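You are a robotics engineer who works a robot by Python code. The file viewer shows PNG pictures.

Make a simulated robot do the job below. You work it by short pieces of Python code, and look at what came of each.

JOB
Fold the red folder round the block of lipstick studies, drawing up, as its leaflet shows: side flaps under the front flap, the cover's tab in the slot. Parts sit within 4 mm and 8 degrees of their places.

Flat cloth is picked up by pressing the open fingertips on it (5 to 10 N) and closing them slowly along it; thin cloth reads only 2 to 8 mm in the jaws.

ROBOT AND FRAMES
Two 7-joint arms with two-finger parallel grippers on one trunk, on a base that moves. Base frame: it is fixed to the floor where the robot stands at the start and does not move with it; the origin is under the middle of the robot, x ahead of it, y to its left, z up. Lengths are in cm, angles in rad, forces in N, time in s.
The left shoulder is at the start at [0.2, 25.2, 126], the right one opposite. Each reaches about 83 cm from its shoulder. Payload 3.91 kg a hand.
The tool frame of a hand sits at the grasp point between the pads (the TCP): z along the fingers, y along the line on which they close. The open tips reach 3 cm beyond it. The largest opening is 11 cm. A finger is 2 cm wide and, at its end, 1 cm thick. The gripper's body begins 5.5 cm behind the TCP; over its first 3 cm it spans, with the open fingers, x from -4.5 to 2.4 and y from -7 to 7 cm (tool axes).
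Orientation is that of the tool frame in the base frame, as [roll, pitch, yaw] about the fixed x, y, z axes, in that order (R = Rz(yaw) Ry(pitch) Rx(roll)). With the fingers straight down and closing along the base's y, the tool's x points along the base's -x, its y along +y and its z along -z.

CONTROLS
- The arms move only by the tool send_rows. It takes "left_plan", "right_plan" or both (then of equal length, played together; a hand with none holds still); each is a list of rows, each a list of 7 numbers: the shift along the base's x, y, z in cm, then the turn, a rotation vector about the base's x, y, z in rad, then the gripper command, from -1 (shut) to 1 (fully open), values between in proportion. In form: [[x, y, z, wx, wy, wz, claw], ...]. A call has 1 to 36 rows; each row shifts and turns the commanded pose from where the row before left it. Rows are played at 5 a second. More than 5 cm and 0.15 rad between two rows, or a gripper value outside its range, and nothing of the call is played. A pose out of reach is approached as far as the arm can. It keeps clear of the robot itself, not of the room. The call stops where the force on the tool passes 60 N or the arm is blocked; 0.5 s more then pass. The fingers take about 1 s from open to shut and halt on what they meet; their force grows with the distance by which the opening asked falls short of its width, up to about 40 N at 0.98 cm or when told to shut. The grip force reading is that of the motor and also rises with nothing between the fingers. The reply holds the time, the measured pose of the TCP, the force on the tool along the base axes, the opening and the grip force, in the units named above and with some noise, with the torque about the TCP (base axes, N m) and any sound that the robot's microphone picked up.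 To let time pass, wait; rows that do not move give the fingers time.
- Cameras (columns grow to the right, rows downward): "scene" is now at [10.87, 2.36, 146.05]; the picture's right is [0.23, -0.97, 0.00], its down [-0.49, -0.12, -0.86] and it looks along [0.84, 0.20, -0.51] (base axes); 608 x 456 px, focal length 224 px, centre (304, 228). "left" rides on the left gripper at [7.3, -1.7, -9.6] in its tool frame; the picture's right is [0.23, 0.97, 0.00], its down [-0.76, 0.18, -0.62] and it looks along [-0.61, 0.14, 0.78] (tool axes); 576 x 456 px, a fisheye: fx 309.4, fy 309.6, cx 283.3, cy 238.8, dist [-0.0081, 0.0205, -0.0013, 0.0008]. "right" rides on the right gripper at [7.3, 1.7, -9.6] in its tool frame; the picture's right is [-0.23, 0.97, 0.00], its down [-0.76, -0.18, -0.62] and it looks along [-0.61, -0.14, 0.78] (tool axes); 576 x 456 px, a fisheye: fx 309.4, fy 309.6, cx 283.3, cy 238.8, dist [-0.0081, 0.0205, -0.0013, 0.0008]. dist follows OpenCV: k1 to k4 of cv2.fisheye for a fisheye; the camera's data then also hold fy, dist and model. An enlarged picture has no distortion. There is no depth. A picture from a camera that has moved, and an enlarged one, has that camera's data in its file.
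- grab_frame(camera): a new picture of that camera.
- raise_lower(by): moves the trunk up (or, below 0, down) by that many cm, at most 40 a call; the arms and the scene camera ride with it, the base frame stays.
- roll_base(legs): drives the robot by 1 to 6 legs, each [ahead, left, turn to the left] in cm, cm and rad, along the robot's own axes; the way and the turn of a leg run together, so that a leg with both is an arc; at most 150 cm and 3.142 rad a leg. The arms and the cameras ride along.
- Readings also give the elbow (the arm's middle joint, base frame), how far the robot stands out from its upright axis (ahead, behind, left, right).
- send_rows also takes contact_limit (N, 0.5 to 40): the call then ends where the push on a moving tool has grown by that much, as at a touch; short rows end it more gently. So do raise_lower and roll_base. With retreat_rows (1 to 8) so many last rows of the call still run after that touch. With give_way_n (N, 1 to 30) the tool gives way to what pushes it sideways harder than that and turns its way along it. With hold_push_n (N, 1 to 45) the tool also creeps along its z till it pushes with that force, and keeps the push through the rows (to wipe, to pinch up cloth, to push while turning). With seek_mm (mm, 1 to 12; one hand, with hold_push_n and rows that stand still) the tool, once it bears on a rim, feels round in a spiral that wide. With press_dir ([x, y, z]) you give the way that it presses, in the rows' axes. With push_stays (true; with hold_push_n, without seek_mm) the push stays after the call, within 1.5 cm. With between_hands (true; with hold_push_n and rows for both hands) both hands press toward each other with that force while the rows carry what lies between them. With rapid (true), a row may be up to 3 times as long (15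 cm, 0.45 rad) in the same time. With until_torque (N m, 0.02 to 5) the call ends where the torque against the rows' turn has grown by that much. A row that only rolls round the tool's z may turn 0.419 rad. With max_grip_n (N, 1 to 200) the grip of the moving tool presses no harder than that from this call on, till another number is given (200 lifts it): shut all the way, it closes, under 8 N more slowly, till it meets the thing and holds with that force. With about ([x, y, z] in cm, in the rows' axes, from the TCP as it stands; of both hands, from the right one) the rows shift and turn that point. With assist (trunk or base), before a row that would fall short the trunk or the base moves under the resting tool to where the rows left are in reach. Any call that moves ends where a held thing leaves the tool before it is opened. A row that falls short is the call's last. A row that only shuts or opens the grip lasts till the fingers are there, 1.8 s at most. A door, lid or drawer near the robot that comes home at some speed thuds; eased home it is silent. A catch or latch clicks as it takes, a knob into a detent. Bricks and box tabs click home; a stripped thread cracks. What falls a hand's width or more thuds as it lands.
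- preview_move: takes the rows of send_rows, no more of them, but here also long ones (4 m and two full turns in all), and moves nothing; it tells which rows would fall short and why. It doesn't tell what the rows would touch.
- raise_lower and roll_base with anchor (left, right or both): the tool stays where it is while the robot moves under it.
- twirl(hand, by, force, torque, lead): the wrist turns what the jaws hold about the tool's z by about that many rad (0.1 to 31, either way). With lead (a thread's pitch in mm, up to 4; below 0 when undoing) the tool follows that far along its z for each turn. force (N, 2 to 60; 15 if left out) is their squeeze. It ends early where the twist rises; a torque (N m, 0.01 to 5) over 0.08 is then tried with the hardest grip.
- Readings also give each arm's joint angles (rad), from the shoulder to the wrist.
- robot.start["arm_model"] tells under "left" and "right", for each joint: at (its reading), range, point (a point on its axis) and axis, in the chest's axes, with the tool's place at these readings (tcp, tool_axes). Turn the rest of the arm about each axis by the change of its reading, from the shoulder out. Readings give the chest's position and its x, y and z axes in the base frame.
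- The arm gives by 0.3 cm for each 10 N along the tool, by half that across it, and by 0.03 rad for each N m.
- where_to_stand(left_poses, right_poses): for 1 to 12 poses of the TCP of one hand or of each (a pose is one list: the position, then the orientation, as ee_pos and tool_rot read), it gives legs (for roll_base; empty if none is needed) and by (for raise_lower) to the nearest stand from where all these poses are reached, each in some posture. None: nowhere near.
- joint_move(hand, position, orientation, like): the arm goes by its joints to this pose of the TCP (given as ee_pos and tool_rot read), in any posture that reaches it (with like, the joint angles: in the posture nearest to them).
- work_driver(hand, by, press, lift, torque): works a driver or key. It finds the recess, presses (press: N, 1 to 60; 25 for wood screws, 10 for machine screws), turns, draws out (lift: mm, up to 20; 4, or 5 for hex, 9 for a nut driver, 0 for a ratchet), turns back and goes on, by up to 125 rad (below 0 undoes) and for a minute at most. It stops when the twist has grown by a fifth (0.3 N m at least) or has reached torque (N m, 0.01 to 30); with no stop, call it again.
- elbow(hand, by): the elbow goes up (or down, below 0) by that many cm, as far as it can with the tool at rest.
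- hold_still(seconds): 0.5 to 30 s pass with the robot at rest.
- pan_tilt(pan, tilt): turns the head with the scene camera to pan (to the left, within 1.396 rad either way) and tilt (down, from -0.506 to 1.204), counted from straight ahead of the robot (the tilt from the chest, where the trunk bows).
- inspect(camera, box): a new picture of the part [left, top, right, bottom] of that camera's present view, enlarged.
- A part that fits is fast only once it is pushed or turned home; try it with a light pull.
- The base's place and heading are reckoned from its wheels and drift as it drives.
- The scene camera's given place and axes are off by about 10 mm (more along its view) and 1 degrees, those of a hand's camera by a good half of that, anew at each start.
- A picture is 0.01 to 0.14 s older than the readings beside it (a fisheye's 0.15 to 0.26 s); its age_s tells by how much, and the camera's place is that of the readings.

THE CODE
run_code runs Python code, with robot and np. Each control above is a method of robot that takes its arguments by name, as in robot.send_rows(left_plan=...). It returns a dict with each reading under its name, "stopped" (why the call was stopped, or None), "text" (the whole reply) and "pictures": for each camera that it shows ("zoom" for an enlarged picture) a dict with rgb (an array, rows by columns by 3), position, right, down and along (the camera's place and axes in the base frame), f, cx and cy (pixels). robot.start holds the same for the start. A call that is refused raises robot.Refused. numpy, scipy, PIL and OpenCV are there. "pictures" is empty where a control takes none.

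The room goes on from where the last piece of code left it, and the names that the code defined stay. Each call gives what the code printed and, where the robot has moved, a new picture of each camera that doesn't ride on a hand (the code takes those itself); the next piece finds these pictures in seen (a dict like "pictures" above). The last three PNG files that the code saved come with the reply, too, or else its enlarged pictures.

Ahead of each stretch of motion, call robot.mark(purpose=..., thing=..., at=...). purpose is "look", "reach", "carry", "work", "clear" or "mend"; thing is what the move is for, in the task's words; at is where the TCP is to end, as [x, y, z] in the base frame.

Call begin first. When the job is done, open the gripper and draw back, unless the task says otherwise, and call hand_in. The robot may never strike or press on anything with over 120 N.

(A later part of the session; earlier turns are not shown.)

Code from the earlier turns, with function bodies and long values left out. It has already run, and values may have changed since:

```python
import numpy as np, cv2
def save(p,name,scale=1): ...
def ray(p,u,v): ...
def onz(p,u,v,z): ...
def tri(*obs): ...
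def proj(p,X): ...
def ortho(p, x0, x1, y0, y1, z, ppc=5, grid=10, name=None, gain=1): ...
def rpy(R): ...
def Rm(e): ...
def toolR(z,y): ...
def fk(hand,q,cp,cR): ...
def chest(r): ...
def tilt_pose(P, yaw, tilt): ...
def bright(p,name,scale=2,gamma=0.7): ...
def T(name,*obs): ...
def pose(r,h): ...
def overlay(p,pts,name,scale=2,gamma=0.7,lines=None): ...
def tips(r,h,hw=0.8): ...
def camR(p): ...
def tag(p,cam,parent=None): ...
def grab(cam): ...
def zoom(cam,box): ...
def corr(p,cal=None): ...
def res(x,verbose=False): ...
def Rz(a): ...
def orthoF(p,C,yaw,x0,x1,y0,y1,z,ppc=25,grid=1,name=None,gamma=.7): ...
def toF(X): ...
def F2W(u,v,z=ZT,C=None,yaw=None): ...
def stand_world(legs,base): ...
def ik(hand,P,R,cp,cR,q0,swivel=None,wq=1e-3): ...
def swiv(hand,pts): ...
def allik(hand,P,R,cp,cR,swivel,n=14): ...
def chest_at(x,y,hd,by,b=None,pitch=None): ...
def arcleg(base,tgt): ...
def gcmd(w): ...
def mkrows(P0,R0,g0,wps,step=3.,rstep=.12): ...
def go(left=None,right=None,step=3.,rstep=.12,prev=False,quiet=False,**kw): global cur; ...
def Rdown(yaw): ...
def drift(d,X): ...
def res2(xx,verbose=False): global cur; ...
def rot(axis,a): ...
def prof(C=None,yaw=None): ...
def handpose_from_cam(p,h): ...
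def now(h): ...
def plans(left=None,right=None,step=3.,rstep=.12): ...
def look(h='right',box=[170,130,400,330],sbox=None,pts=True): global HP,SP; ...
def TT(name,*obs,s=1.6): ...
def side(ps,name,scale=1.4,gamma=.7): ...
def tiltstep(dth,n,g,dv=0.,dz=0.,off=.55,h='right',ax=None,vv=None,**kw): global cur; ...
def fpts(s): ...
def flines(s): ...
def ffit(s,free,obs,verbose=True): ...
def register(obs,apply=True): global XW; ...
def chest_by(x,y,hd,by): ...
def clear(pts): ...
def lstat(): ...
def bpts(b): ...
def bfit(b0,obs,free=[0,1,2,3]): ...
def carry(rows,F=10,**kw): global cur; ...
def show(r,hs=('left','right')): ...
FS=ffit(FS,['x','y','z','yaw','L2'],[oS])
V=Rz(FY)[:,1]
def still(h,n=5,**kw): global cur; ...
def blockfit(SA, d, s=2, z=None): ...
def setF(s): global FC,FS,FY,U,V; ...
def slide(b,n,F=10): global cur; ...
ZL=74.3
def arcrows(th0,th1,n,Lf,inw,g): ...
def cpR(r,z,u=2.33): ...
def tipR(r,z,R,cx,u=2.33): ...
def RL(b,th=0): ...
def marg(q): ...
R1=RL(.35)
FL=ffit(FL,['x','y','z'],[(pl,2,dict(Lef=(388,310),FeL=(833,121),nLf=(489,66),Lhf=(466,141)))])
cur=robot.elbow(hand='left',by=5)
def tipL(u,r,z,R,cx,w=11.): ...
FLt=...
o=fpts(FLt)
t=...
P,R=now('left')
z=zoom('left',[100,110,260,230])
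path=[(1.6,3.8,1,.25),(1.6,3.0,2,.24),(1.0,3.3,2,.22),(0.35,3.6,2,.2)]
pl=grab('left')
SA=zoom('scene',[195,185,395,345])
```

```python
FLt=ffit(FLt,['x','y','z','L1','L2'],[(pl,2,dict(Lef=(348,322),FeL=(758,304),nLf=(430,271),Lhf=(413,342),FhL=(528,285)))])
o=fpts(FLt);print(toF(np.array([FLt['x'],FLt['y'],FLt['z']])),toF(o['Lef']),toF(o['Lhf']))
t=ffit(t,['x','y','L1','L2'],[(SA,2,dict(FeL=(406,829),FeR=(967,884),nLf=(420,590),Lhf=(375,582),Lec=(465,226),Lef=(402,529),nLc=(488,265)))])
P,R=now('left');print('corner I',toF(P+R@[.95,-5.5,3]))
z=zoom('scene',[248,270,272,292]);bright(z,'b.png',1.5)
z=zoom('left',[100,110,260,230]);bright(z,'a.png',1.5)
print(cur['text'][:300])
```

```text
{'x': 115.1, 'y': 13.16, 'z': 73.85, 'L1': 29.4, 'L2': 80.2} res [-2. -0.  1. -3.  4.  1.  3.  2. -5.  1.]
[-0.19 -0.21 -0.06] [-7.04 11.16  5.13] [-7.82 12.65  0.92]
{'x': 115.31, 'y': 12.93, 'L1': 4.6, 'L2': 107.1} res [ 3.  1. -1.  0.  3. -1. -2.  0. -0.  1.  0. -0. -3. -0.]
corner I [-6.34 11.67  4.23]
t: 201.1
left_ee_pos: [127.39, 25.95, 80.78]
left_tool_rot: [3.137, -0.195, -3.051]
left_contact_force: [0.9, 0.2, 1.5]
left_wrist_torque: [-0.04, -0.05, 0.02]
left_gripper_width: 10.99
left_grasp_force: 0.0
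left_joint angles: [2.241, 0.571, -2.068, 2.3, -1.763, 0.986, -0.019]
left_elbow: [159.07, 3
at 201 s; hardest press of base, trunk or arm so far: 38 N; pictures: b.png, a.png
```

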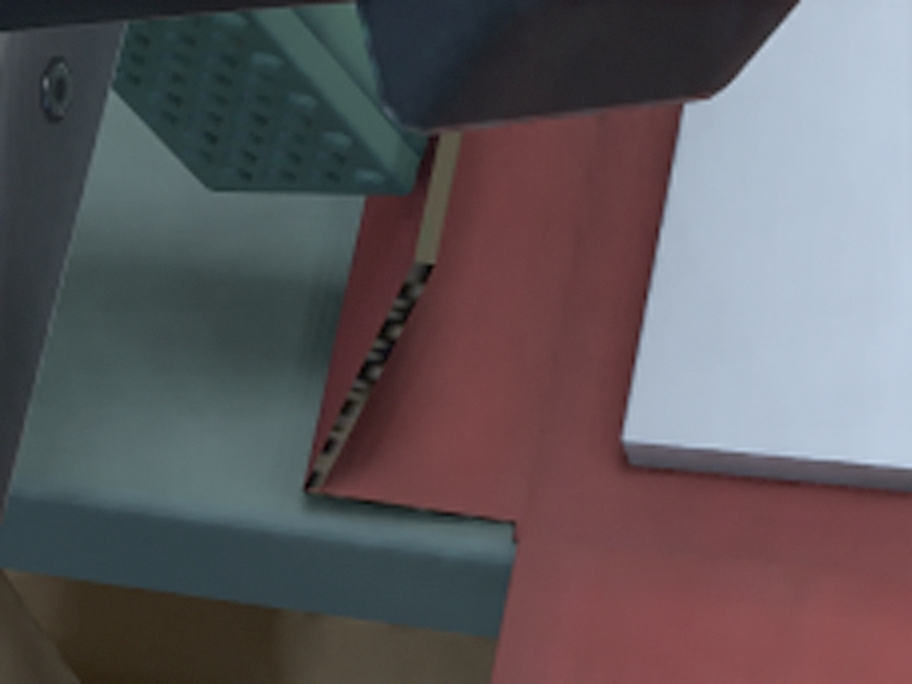

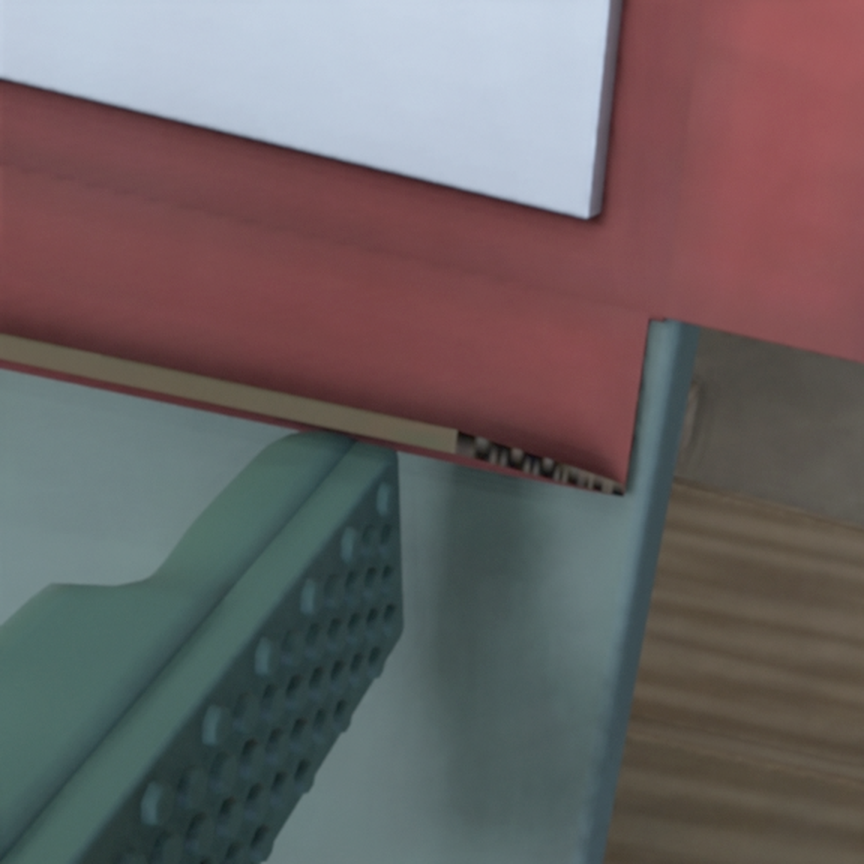

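```python
cur=robot.hold_still(seconds=1.5);show(cur);print([l for l in cur['text'].split('\n') if 'mean' in l])
Ps=[now('left') for i in range(6)];print('corner I',toF(np.mean([P+R@[.95,-5.5,3] for P,R in Ps],0)))
z2=zoom('scene',[248,270,272,292]);bright(z2,'b.png',1.5)
```

```text
t 202.6 stopped None base [109.3, 56.23, -1.298] chest [111.12, 50.97, 110.01] 0.53
  left [127.4   25.96  80.77] [3.137, -0.195, -3.053] F [1.0, -0.5, 1.1] T [-0.04, -0.05, 0.08] w 10.99 g 0.1 elb [159.07, 31.61, 111.6] q [ 2.24  0.57 -2.07  2.3  -1.76  0.98 -0.02]
  right [107.73   9.71  78.47] [-3.139, 0.265, -3.053] F [-1.0, 1.5, 20.4] T [0.01, 0.04, -0.03] w 0.02 g 31.2 elb [72.33, 13.7, 100.96] q [ 1.78  0.81 -1.58  2.04  1.3  -1.2  -0.14]
['left_mean force: [1.31, 0.23, 0.68]', 'right_mean force: [-0.89, 2.73, 21.19]']
corner I [-6.35 11.68  4.21]
at 203 s; hardest press of base, trunk or arm so far: 38 N; pictures: scene, b.png
```

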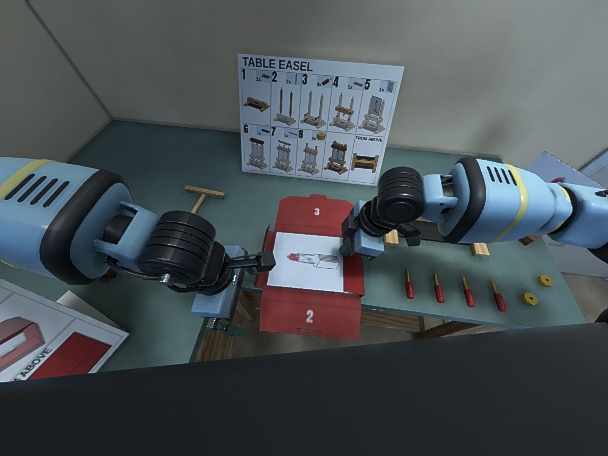

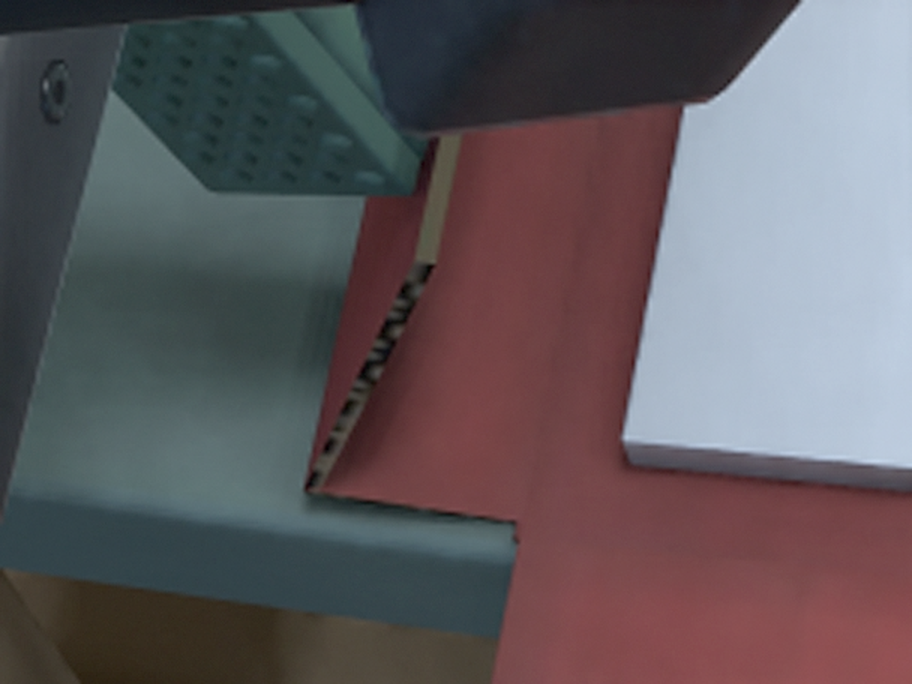

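```python
def tipL(u,r,z,R,cx,w=11.): return F2W(u-.3,11.12-.08+r,ZL+z)-R@np.array([cx,-w/2,3.])
def cornL(cx=.95,n=4):
    w=cur['left_gripper_width'];X=np.mean([P+R@[cx,-w/2,3] for P,R in [now('left') for i in range(n)]],0);f=toF(X)
    return np.array([f[0]+.3,f[1]-11.04,X[2]-ZL])
still('right',3,hold_push_n=27,press_dir=[0,0,-1],push_stays=True)
robot.mark(purpose='work',thing='left side flap',at=list(map(float,tipL(-6.05,-2.3,1.4,RL(.15),-.95))))
path=[(1.8,2.4,2,.1),(2.4,.9,2,.0),(2.42,0.0,2,.0)]
go(left=[(tipL(-6.05,r,z,RL(b),.95),RL(b),1,n) for r,z,n,b in path],contact_limit=5);lstat();print(cornL())
z2=zoom('scene',[240,265,272,295]);bright(z2,'b.png',1.5)
pl=grab('left'); bright(pl,'c.png',1.5)
```

```text
t 203.3 stopped None base [109.3, 56.23, -1.298] chest [111.11, 50.99, 110.01] 0.53
  right [107.73   9.72  78.46] [-3.133, 0.266, -3.053] F [-2.0, 2.1, 28.4] T [0.05, 0.11, 0.01] w 0.02 g 30.9 elb [72.33, 13.7, 100.96] q [ 1.78  0.81 -1.58  2.04  1.29 -1.2  -0.14]
t 205.2 stopped stopped in row 5 (left hand): the force on the tool changed by as much as was asked; the commanded pose now lies on the row's line, as far along as the tool got base [109.3, 56.23, -1.298] chest [111.0, 50.82, 109.72] 0.534
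  left [128.39  26.09  78.66] [-3.137, -0.039, -3.043] F [0.9, 0.9, 1.6] T [-0.11, -0.01, 0.06] w 10.98 g 0.1 elb [156.34, 29.87, 111.76] q [ 2.25  0.47 -2.13  2.27 -1.8   1.08  0.08]
   left swivel 0.37 clear 14.0  right swivel -0.05
[-6.18  2.09  1.52]
at 205 s; hardest press of base, trunk or arm so far: 38 N; pictures: scene, b.png, c.png
```

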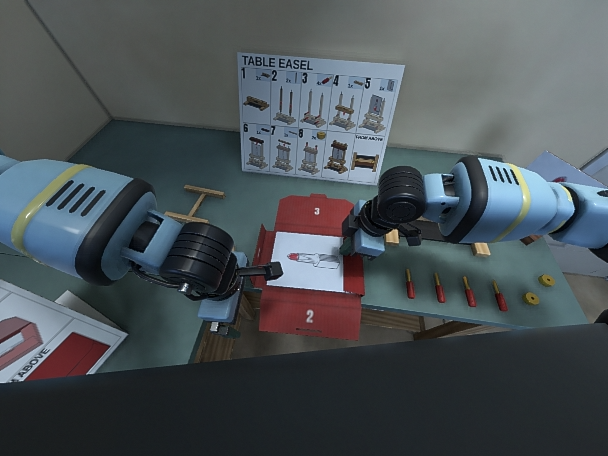

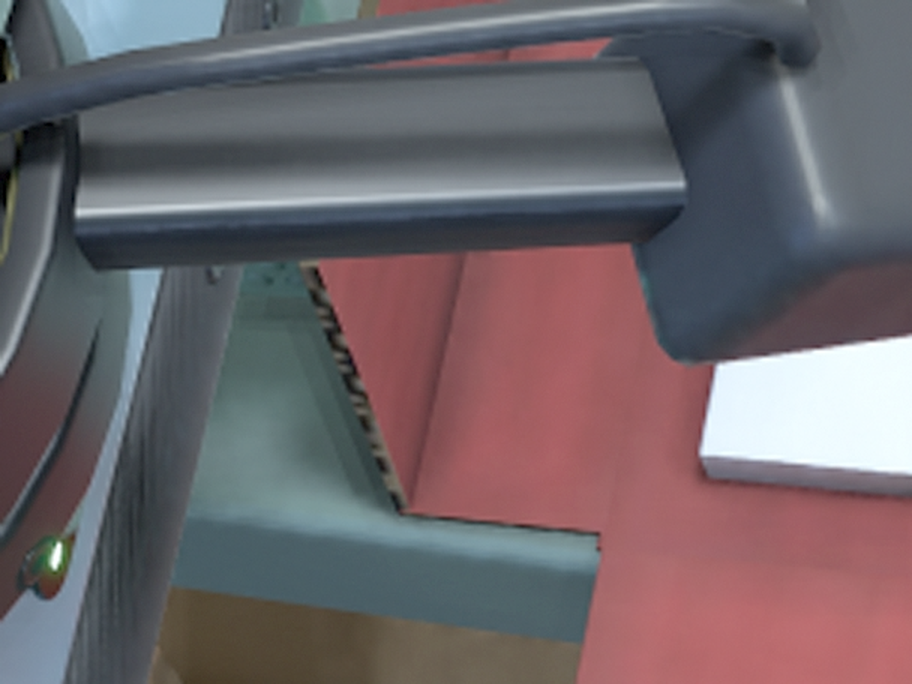

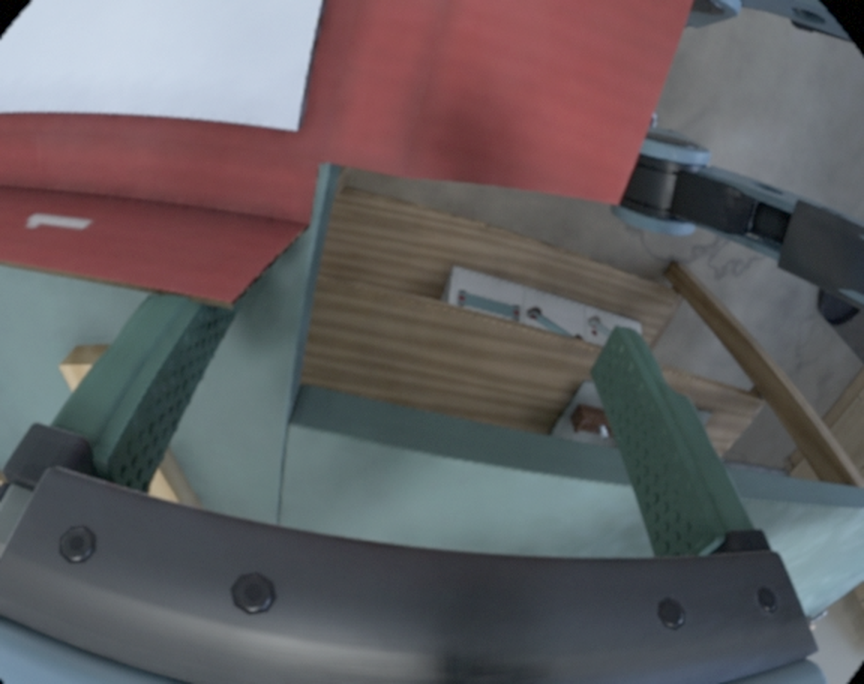

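```python
path=[(2.02,1.5,1,.12),(2.08,.8,2,.12),(2.27,0.2,2,.1)]
go(left=[(tipL(-6.05,r,z,RL(b),.95),RL(b),1,n) for r,z,n,b in path],contact_limit=5);lstat();print(cornL())
z2=zoom('scene',[240,265,272,295]);bright(z2,'b.png',1.5)
pl=grab('left'); bright(pl,'c.png',1.5)
```

```text
t 206.4 stopped stopped in row 3 (left hand): the force on the tool changed by as much as was asked; the commanded pose now lies on the row's line, as far along as the tool got base [109.3, 56.23, -1.298] chest [111.03, 50.82, 109.72] 0.534
  left [128.62  25.98  78.45] [3.141, -0.118, -3.049] F [2.5, 1.6, 2.0] T [-0.09, -0.06, 0.08] w 10.98 g 0.1 elb [158.36, 31.13, 111.02] q [ 2.24  0.54 -2.12  2.28 -1.81  1.02  0.01]
   left swivel 0.35 clear 12.3  right swivel -0.05
[-6.    2.25  1.49]
at 206 s; hardest press of base, trunk or arm so far: 38 N; pictures: scene, b.png, c.png
```

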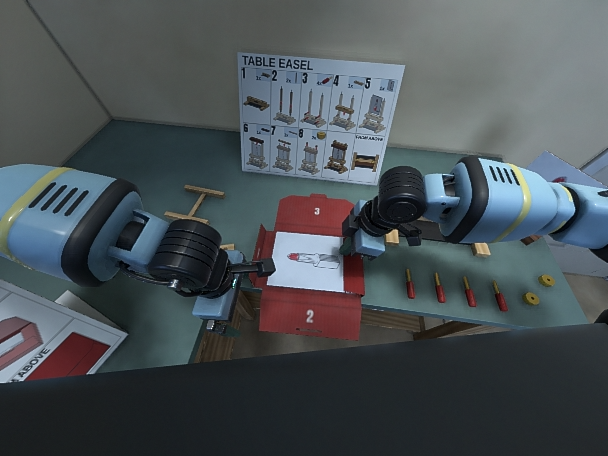

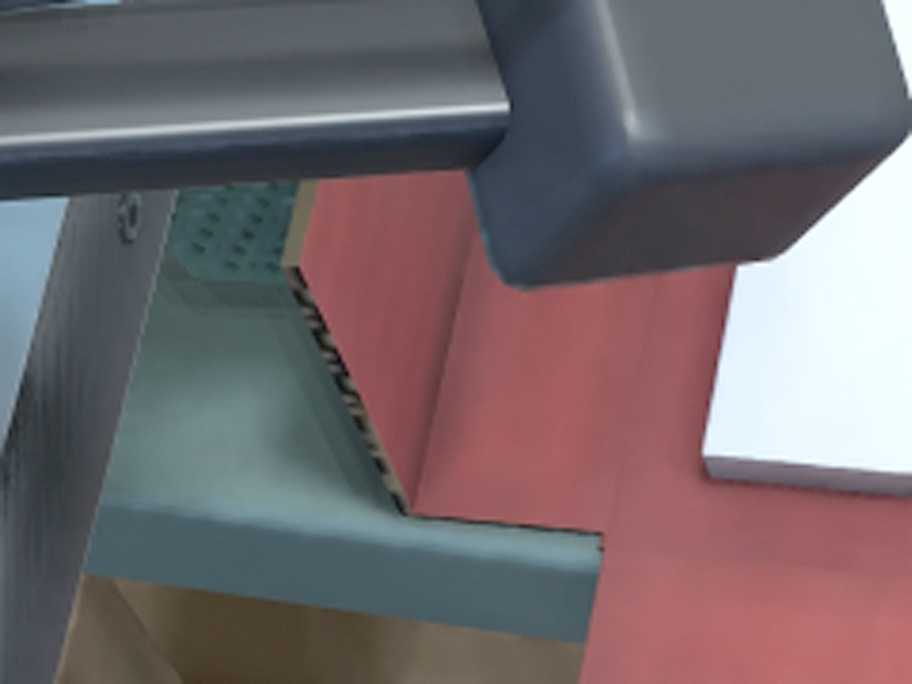

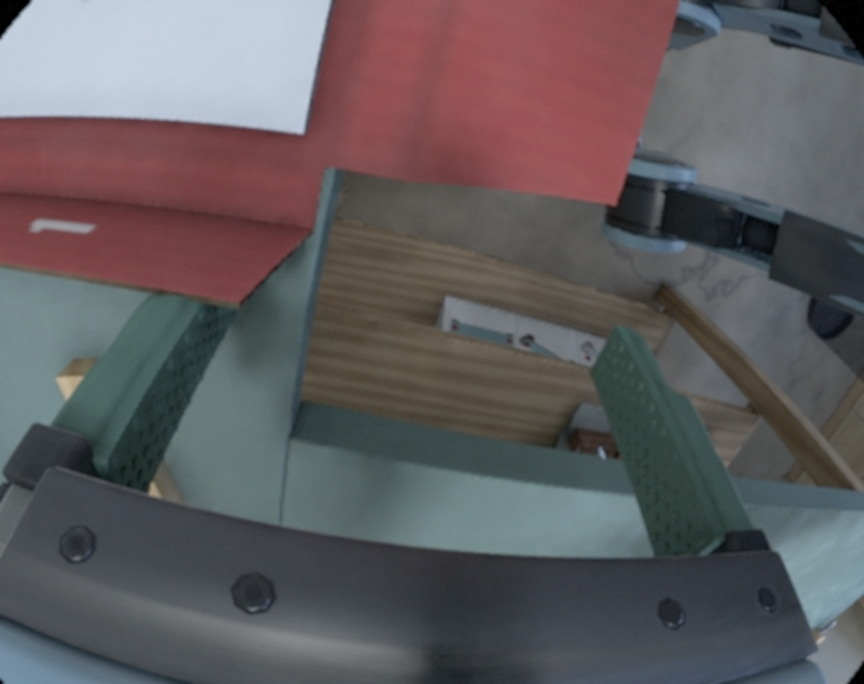

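```python
t=dict(FS);t['L1']=0.;t['L2']=1.5
t=ffit(t,['x','y','L2'],[(z2,1.5,dict(Lef=(300,267),Lhf=(413,514),nLf=(601,534)))])
t=ffit(t,['x','y','L1','L2'],[(z2,1.5,dict(Lef=(300,267),Lhf=(413,514),nLf=(601,534)))])
o=fpts(t);print('edge inner r',(o['Lef']-o['nLf'])@V,(o['Lef']-o['nLf'])[2])
FLt=dict(FL);FLt['L1']=0;FLt['L2']=1.5
FLt=ffit(FLt,['x','y','z','L2'],[(pl,1.5,dict(Lef=(240,301),FeL=(617,205),nLf=(327,169),Lhf=(309,228)))])
o=fpts(FLt);print(toF(np.array([FLt['x'],FLt['y'],FLt['z']])),toF(o['Lef']),toF(o['Lhf']))
P,R=now('left');print('edge in tool',R.T@(o['Lef']-P))
z=zoom('left',[60,160,200,260]);bright(z,'a.png',1.5)
```

```text
{'x': 115.25, 'y': 12.98, 'L2': 84.7} res [ 0. -0. -6. -2.  6.  2.]
{'x': 115.28, 'y': 12.95, 'L1': -5.1, 'L2': 89.5} res [-0.  2. -4.  0.  4. -3.]
edge inner r 2.4271504225613225 4.271045619403267
{'x': 115.3, 'y': 13.26, 'z': 74.01, 'L2': 85.6} res [-1. -0. -1. -3. -2. -1.  4.  4.]
[-0.27  0.01  0.1 ] [-7.12 13.47  4.56] [-7.9  13.13  0.1 ]
edge in tool [ 1.09 -4.66  0.32]
at 206 s; hardest press of base, trunk or arm so far: 38 N; pictures: a.png
```

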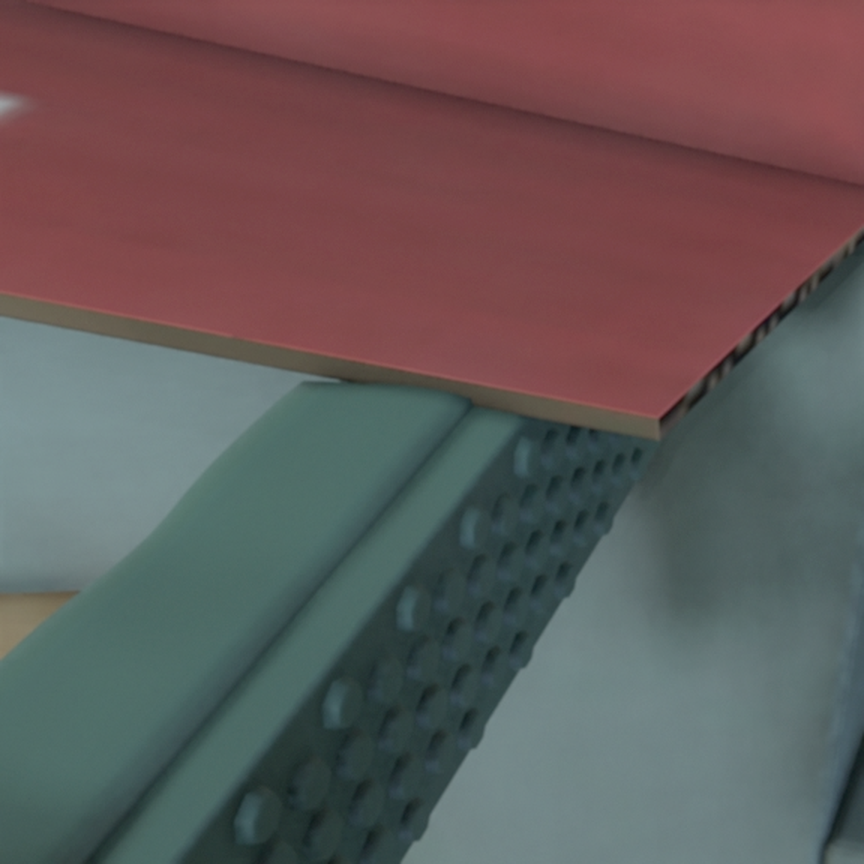

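```python
path=[(1.85,1.6,2,.12),(1.9,1.3,1,.12),(2.0,.9,1,.12),(2.33,0.2,3,.1)]
go(left=[(tipL(-6.05,r,z,RL(b),.95),RL(b),1,n) for r,z,n,b in path],contact_limit=8);lstat();print(cornL())
z2=zoom('scene',[240,265,272,295]);bright(z2,'b.png',1.5)
pl=grab('left'); bright(pl,'c.png',1.5)
```

```text
t 208.1 stopped None base [109.3, 56.23, -1.298] chest [111.02, 50.81, 109.72] 0.534
  left [128.59  25.89  77.25] [-3.14, -0.103, -3.054] F [1.5, -0.5, 0.2] T [-0.02, 0.02, 0.04] w 10.99 g 0.1 elb [157.69, 30.73, 110.14] q [ 2.21  0.52 -2.13  2.26 -1.85  1.02  0.03]
   left swivel 0.35 clear 11.8  right swivel -0.05
[-6.1   2.15  0.22]
at 208 s; hardest press of base, trunk or arm so far: 38 N; pictures: scene, b.png, c.png
```

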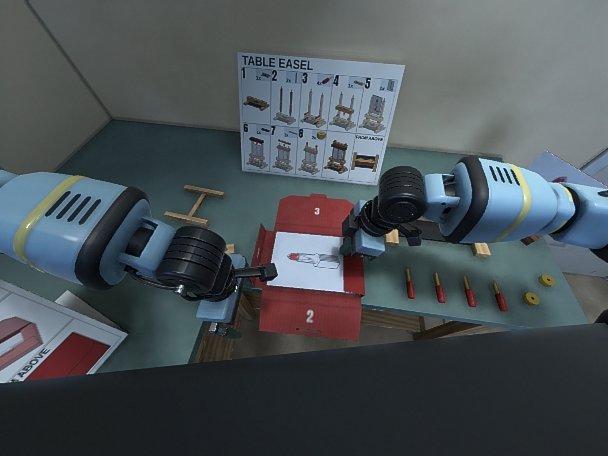

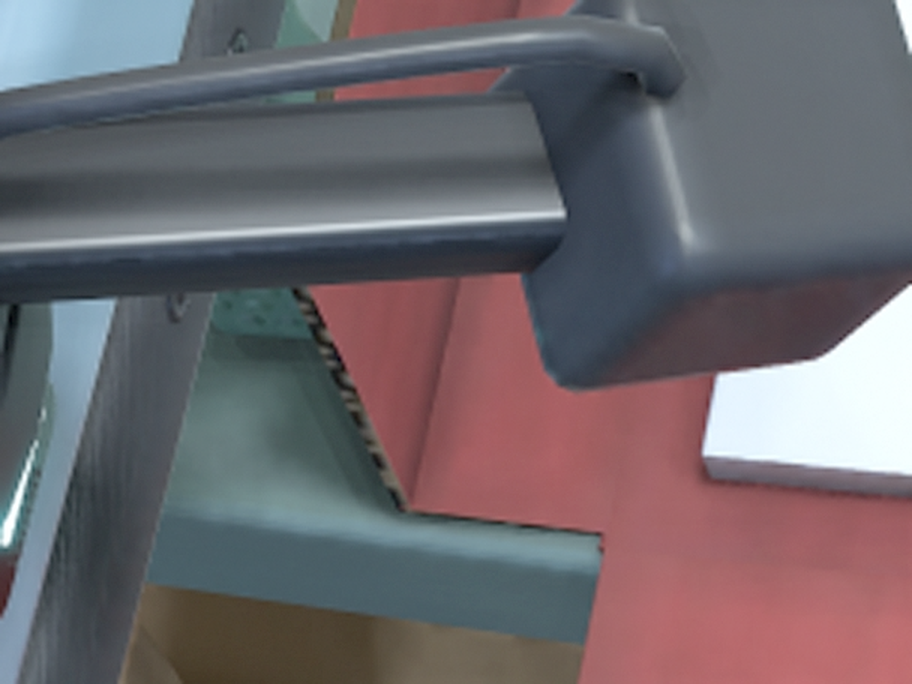

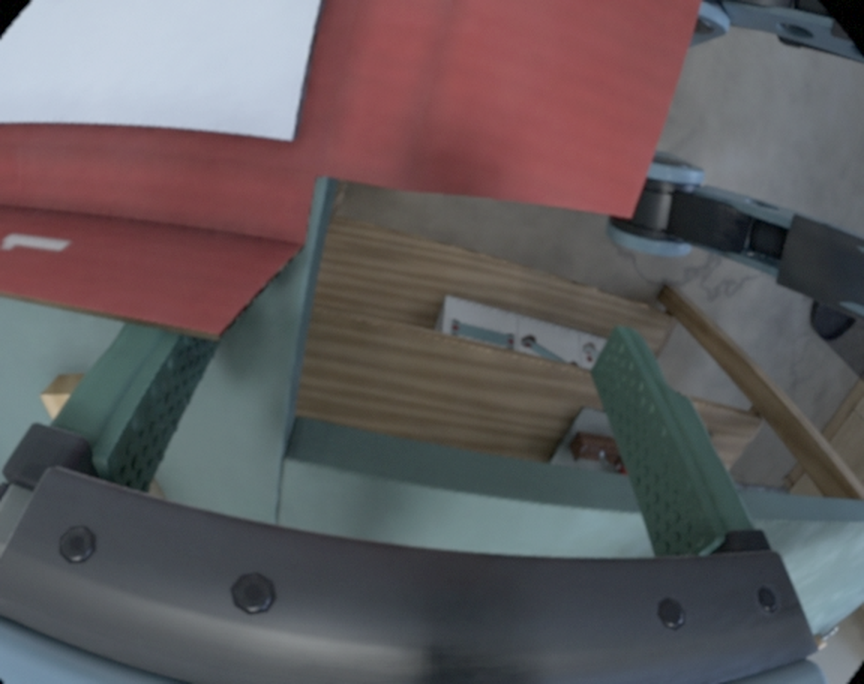

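```python
a=np.radians([0,7,14,21,28,35,42])
rows=[[0,0,0,0,0,0,1]]*3+[list(V*2.1*(np.cos(a[i+1])-np.cos(a[i]))+np.array([0,0,2.1*(np.sin(a[i+1])-np.sin(a[i]))]))+[0,0,0,1] for i in range(6)]
cur=robot.send_rows(left_plan=rows,hold_push_n=7,press_dir=list(-V));show(cur);print(cornL())
z2=zoom('scene',[240,265,272,295]);bright(z2,'b.png',1.5)
SA=zoom('scene',[195,185,395,345]); bright(SA,'a.png',2)
pl=grab('left'); bright(pl,'c.png',1.5)
```

```text
t 210.2 stopped None base [109.3, 56.23, -1.298] chest [111.04, 50.82, 109.72] 0.534
  left [127.98  25.85  78.69] [3.141, -0.099, -3.042] F [2.6, -0.3, 1.3] T [-0.06, -0.11, 0.17] w 10.99 g 0.1 elb [157.11, 30.27, 110.64] q [ 2.23  0.51 -2.1   2.27 -1.81  1.04  0.05]
  right [107.74   9.72  78.46] [-3.134, 0.268, -3.05] F [-0.3, 2.7, 27.9] T [0.1, 0.02, 0.01] w 0.02 g 30.4 elb [72.32, 13.19, 100.72] q [ 1.79  0.81 -1.58  2.05  1.29 -1.2  -0.14]
[-6.12  1.54  1.5 ]
at 211 s; hardest press of base, trunk or arm so far: 38 N; pictures: scene, b.png, a.png, c.png
```

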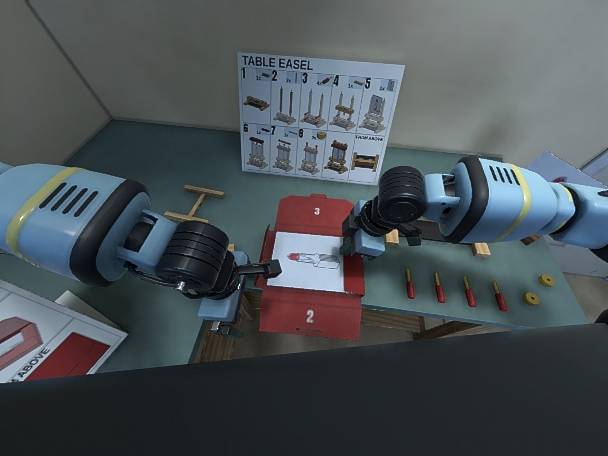

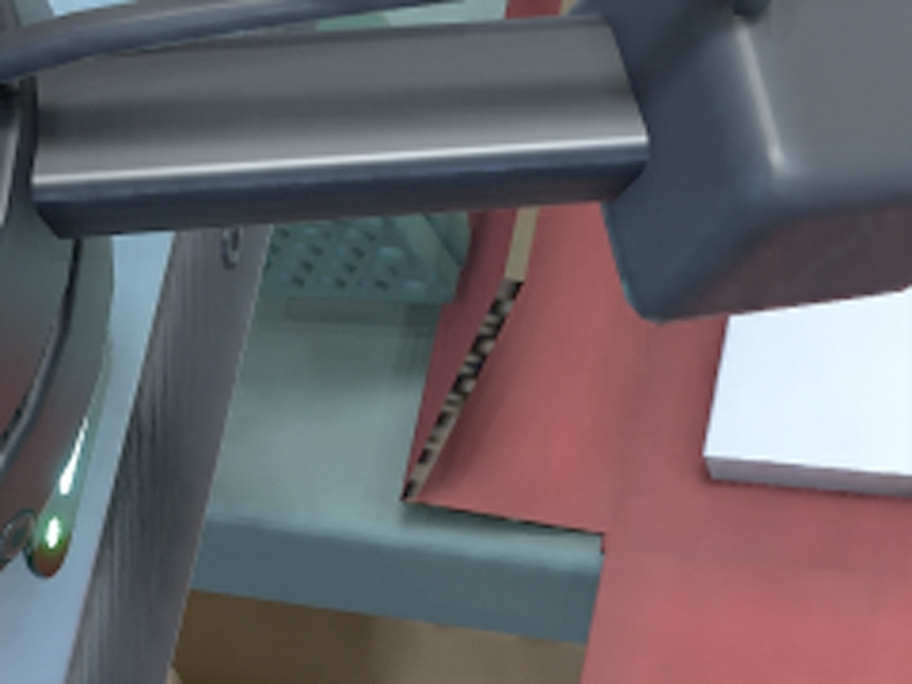

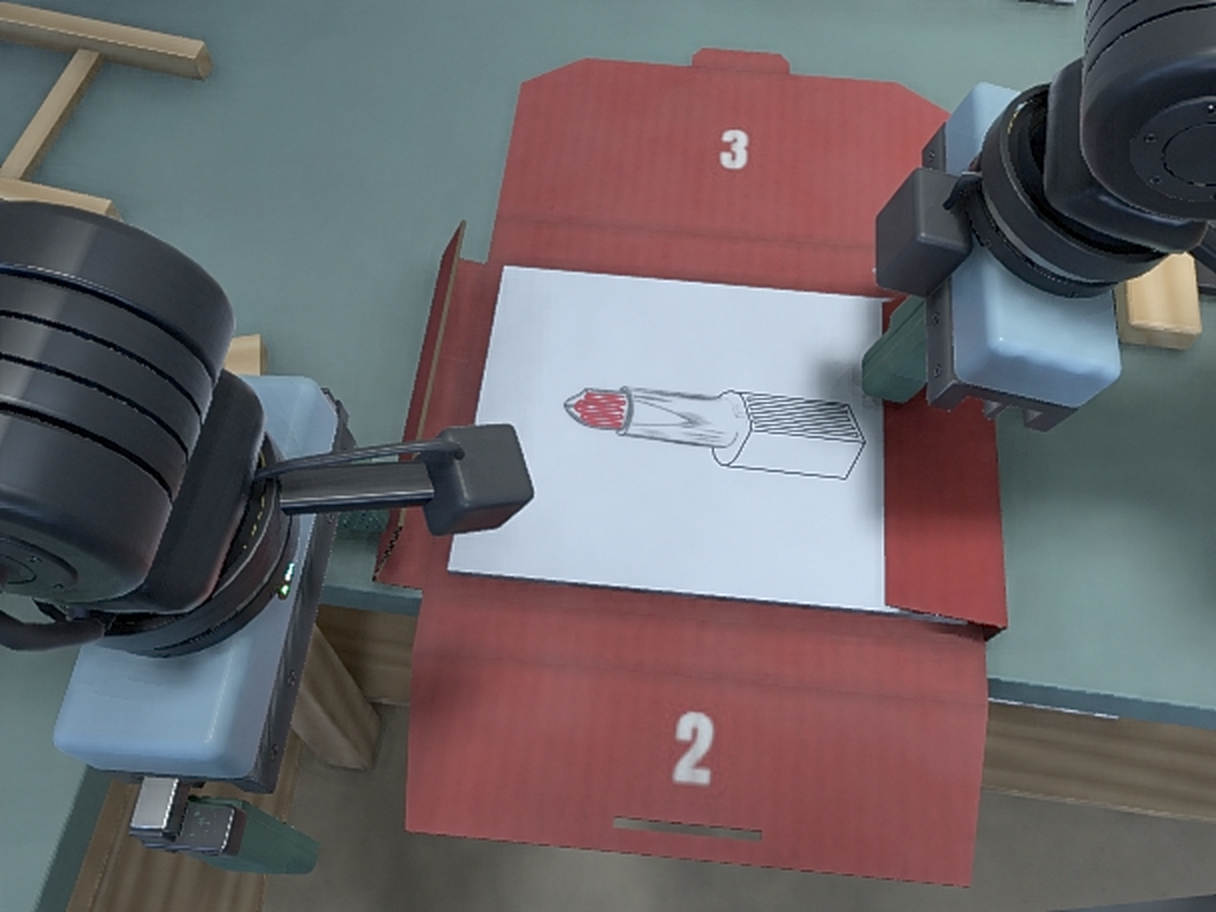

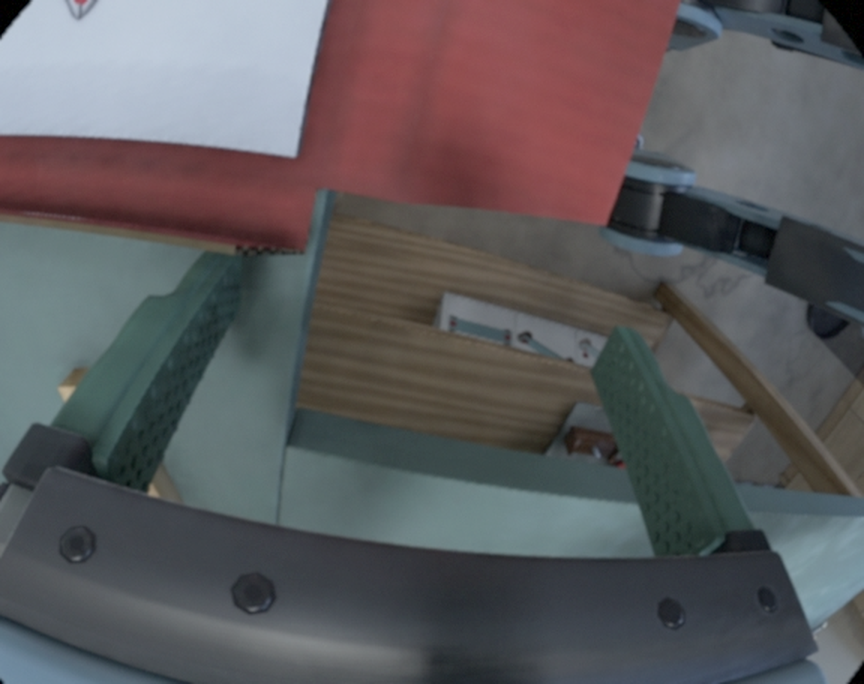

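```python
robot.mark(purpose='mend',thing='left side flap',at=list(map(float,tipL(-1.5,2.35,-.1,RL(.045),.95))))
path=[(-5.,1.72,1.1,1,.09),(-3.5,2.0,.65,2,.07),(-1.5,2.4,.3,2,.045),(-1.5,2.4,-.3,3,.045)]
go(left=[(tipL(u,r,z,RL(b),.95),RL(b),1,n) for u,r,z,n,b in path],contact_limit=6);lstat();print(cornL())
z2=zoom('scene',[240,255,280,295]);bright(z2,'b.png',1.5)
pl=grab('left'); bright(pl,'c.png',1.5)
```

```text
t 213.4 stopped None base [109.3, 56.23, -1.298] chest [111.02, 50.82, 109.72] 0.534
  left [128.91  21.45  77.1 ] [3.141, -0.048, -3.056] F [0.9, 0.8, 2.5] T [-0.1, 0.01, 0.03] w 10.98 g 0.1 elb [156.47, 29.17, 109.99] q [ 2.2   0.46 -2.1   2.1  -1.75  1.06 -0.1 ]
   left swivel 0.35 clear 12.9  right swivel -0.05
[-1.58  2.11 -0.07]
at 213 s; hardest press of base, trunk or arm so far: 38 N; pictures: scene, b.png, c.png
```

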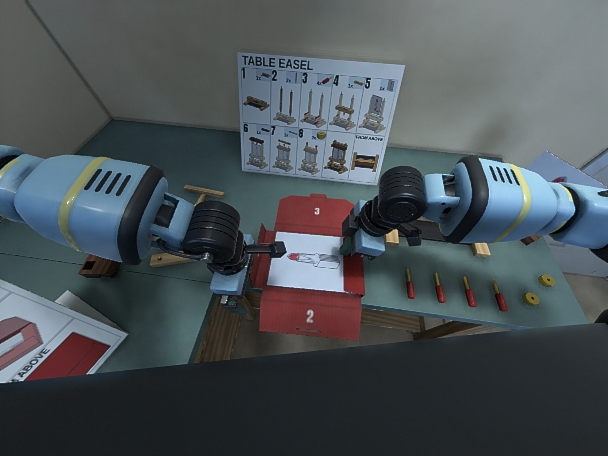

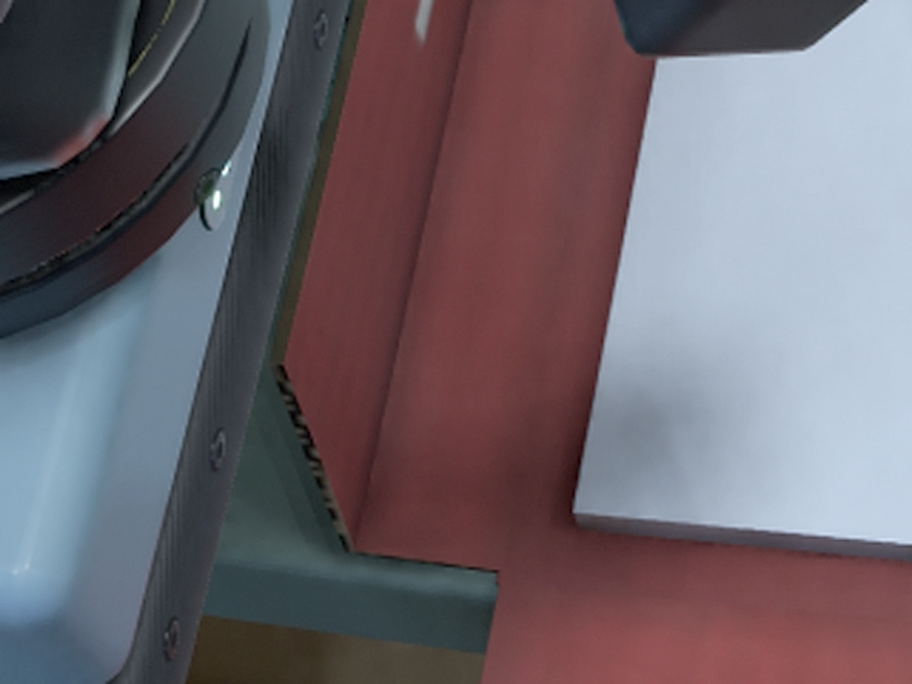

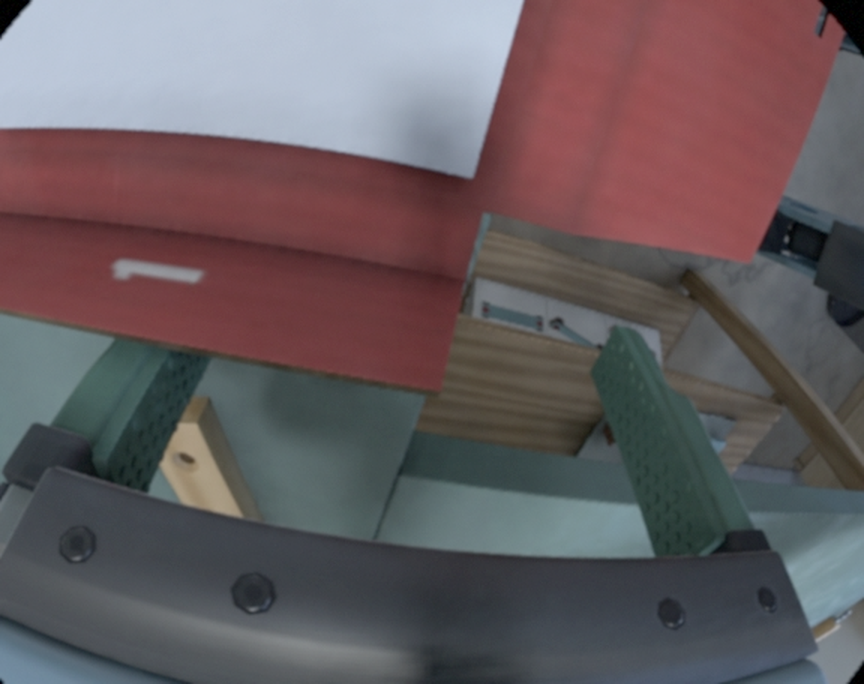

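```python
robot.mark(purpose='work',thing='left side flap',at=list(map(float,tipL(-1.5,-.7,1.3,RL(.045),.95))))
a=np.radians([0,9,18,26])
rows=[[0,0,0,0,0,0,1]]*5+[list(V*2.1*(np.cos(a[i+1])-np.cos(a[i]))+np.array([0,0,2.1*(np.sin(a[i+1])-np.sin(a[i]))]))+[0,0,0,1] for i in range(3)]
cur=robot.send_rows(left_plan=rows,hold_push_n=13,press_dir=list(-V));show(cur);print(cornL())
z2=zoom('scene',[240,255,280,295]);bright(z2,'b.png',1.5)
SA=zoom('scene',[195,185,395,345]); bright(SA,'a.png',2)
pl=grab('left'); bright(pl,'c.png',1.5)
```

```text
t 215.4 stopped None base [109.3, 56.23, -1.298] chest [111.14, 50.94, 109.69] 0.534
  left [128.23  21.35  77.71] [-3.141, -0.038, -3.035] F [8.9, 0.7, 1.5] T [-0.05, -0.22, 0.54] w 10.99 g 0.1 elb [155.39, 29.03, 110.5] q [ 2.21  0.44 -2.08  2.1  -1.73  1.09 -0.07]
  right [107.74   9.71  78.46] [-3.134, 0.264, -3.051] F [-0.3, 1.1, 27.3] T [0.07, 0.07, 0.01] w 0.02 g 30.8 elb [72.32, 13.19, 100.72] q [ 1.79  0.81 -1.58  2.05  1.29 -1.2  -0.14]
[-1.52  1.65  0.59]
at 215 s; hardest press of base, trunk or arm so far: 38 N; pictures: scene, b.png, a.png, c.png
```

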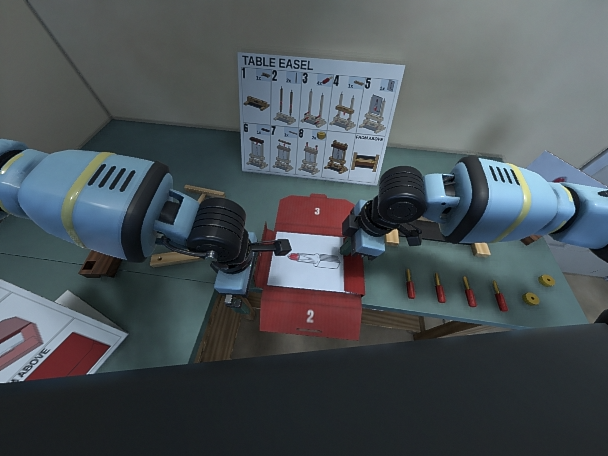

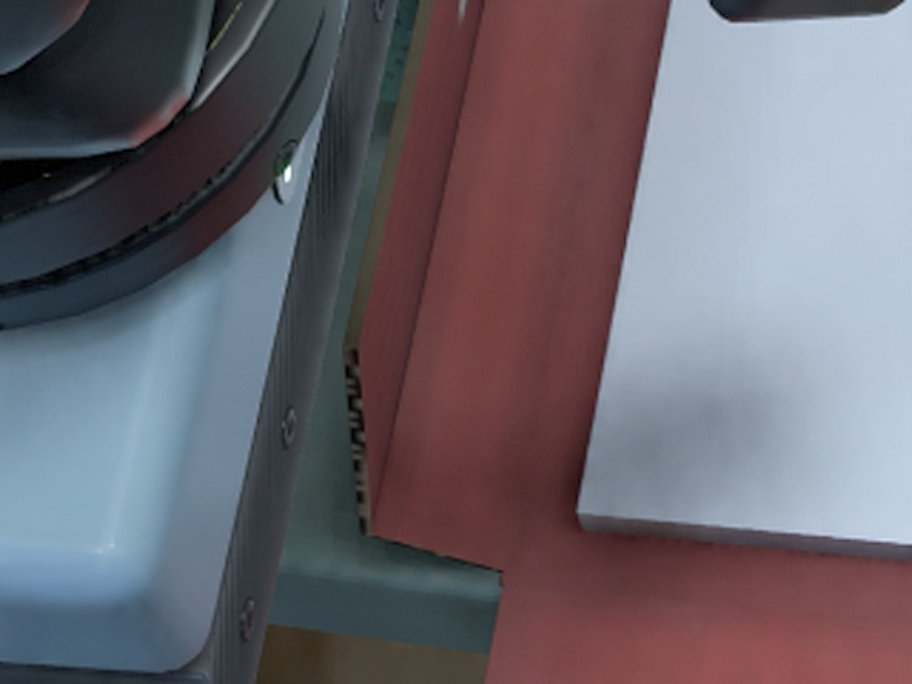

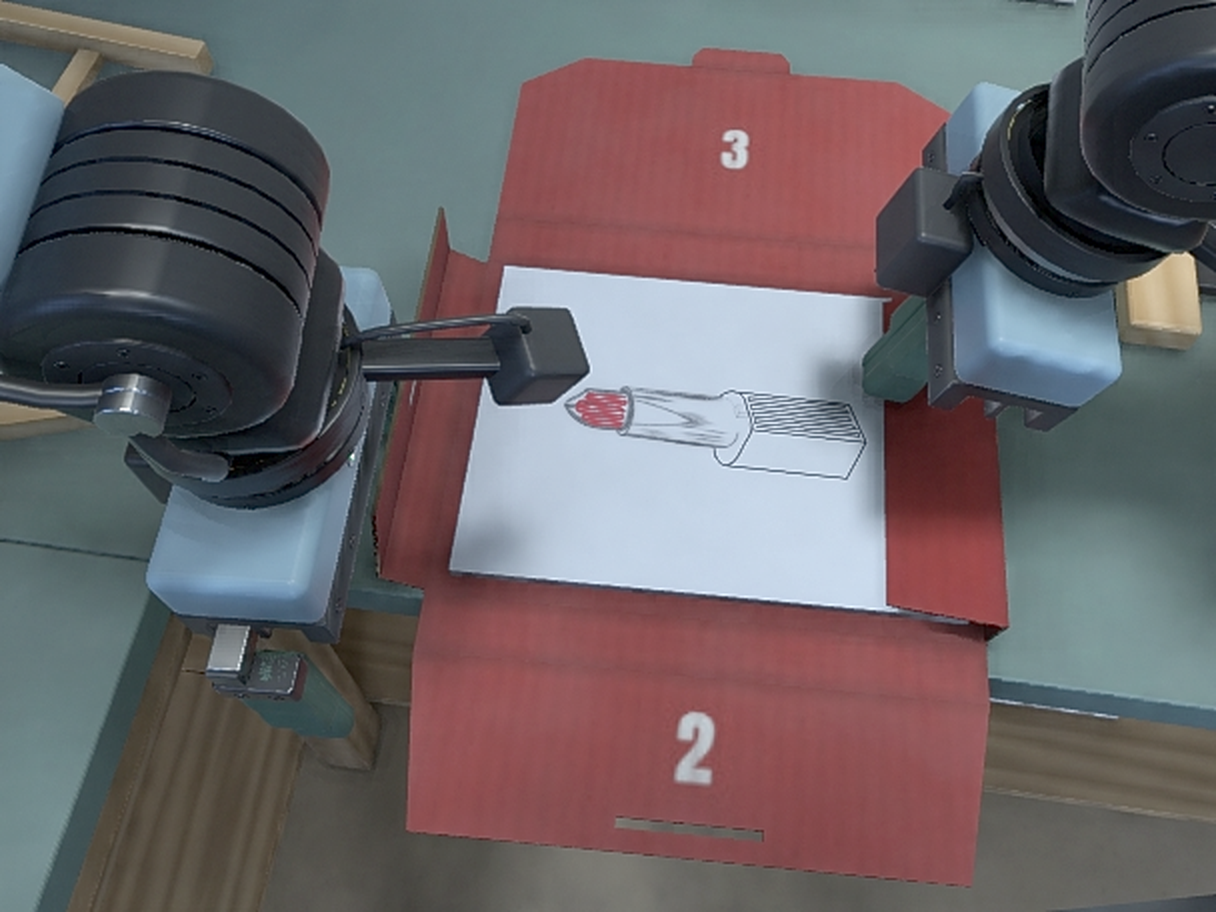

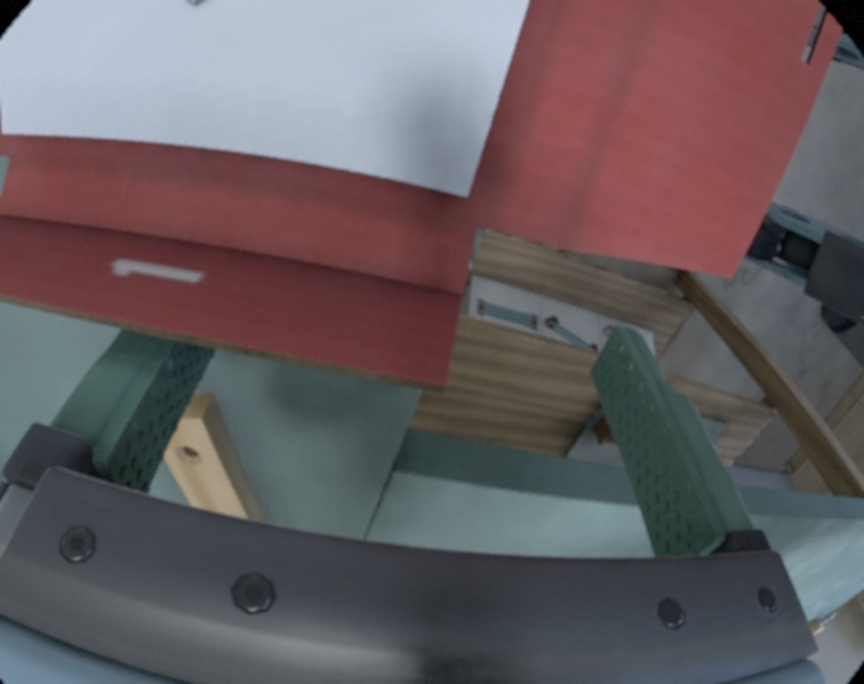

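```python
t=dict(FS);t['L1']=.45;t['L2']=1.15
t=ffit(t,['x','y','L1','L2'],[(z2,1.5,dict(Lef=(358,349),Lhf=(374,534),nLf=(501,570))),(SA,2,dict(Lec=(442,209),Lhc=(450,249),nLc=(488,263)))])
path=[(1.45,.95,2),(1.05,1.35,2),(.45,1.45,2),(-.2,1.3,2),(-.85,1.15,2)]
go(left=[(tipL(-1.5,r,z,RL(.045),.95),RL(.045),1,n) for r,z,n in path],contact_limit=12);lstat();print(cornL())
z2=zoom('scene',[250,255,290,295]);bright(z2,'b.png',1.5)
SA=zoom('scene',[195,185,395,345]); bright(SA,'a.png',2)
pl=grab('left'); bright(pl,'c.png',1.5)
```

```text
{'x': 115.21, 'y': 13.02, 'L1': 36.6, 'L2': 58.9} res [-0. -2. -4. -3.  4.  6.  2. -3. -0. -1. -1.  1.]
t 218.0 stopped None base [109.3, 56.23, -1.298] chest [111.12, 50.94, 109.69] 0.534
  left [125.5   20.98  78.41] [3.139, -0.048, -3.065] F [4.4, 1.1, 2.1] T [-0.04, -0.12, 0.25] w 10.98 g 0.0 elb [153.39, 27.1, 110.3] q [ 2.2   0.37 -2.04  2.07 -1.7   1.1  -0.06]
   left swivel 0.33 clear 14.9  right swivel -0.05
[-1.39 -1.25  1.27]
at 218 s; hardest press of base, trunk or arm so far: 38 N; pictures: scene, b.png, a.png, c.png
```

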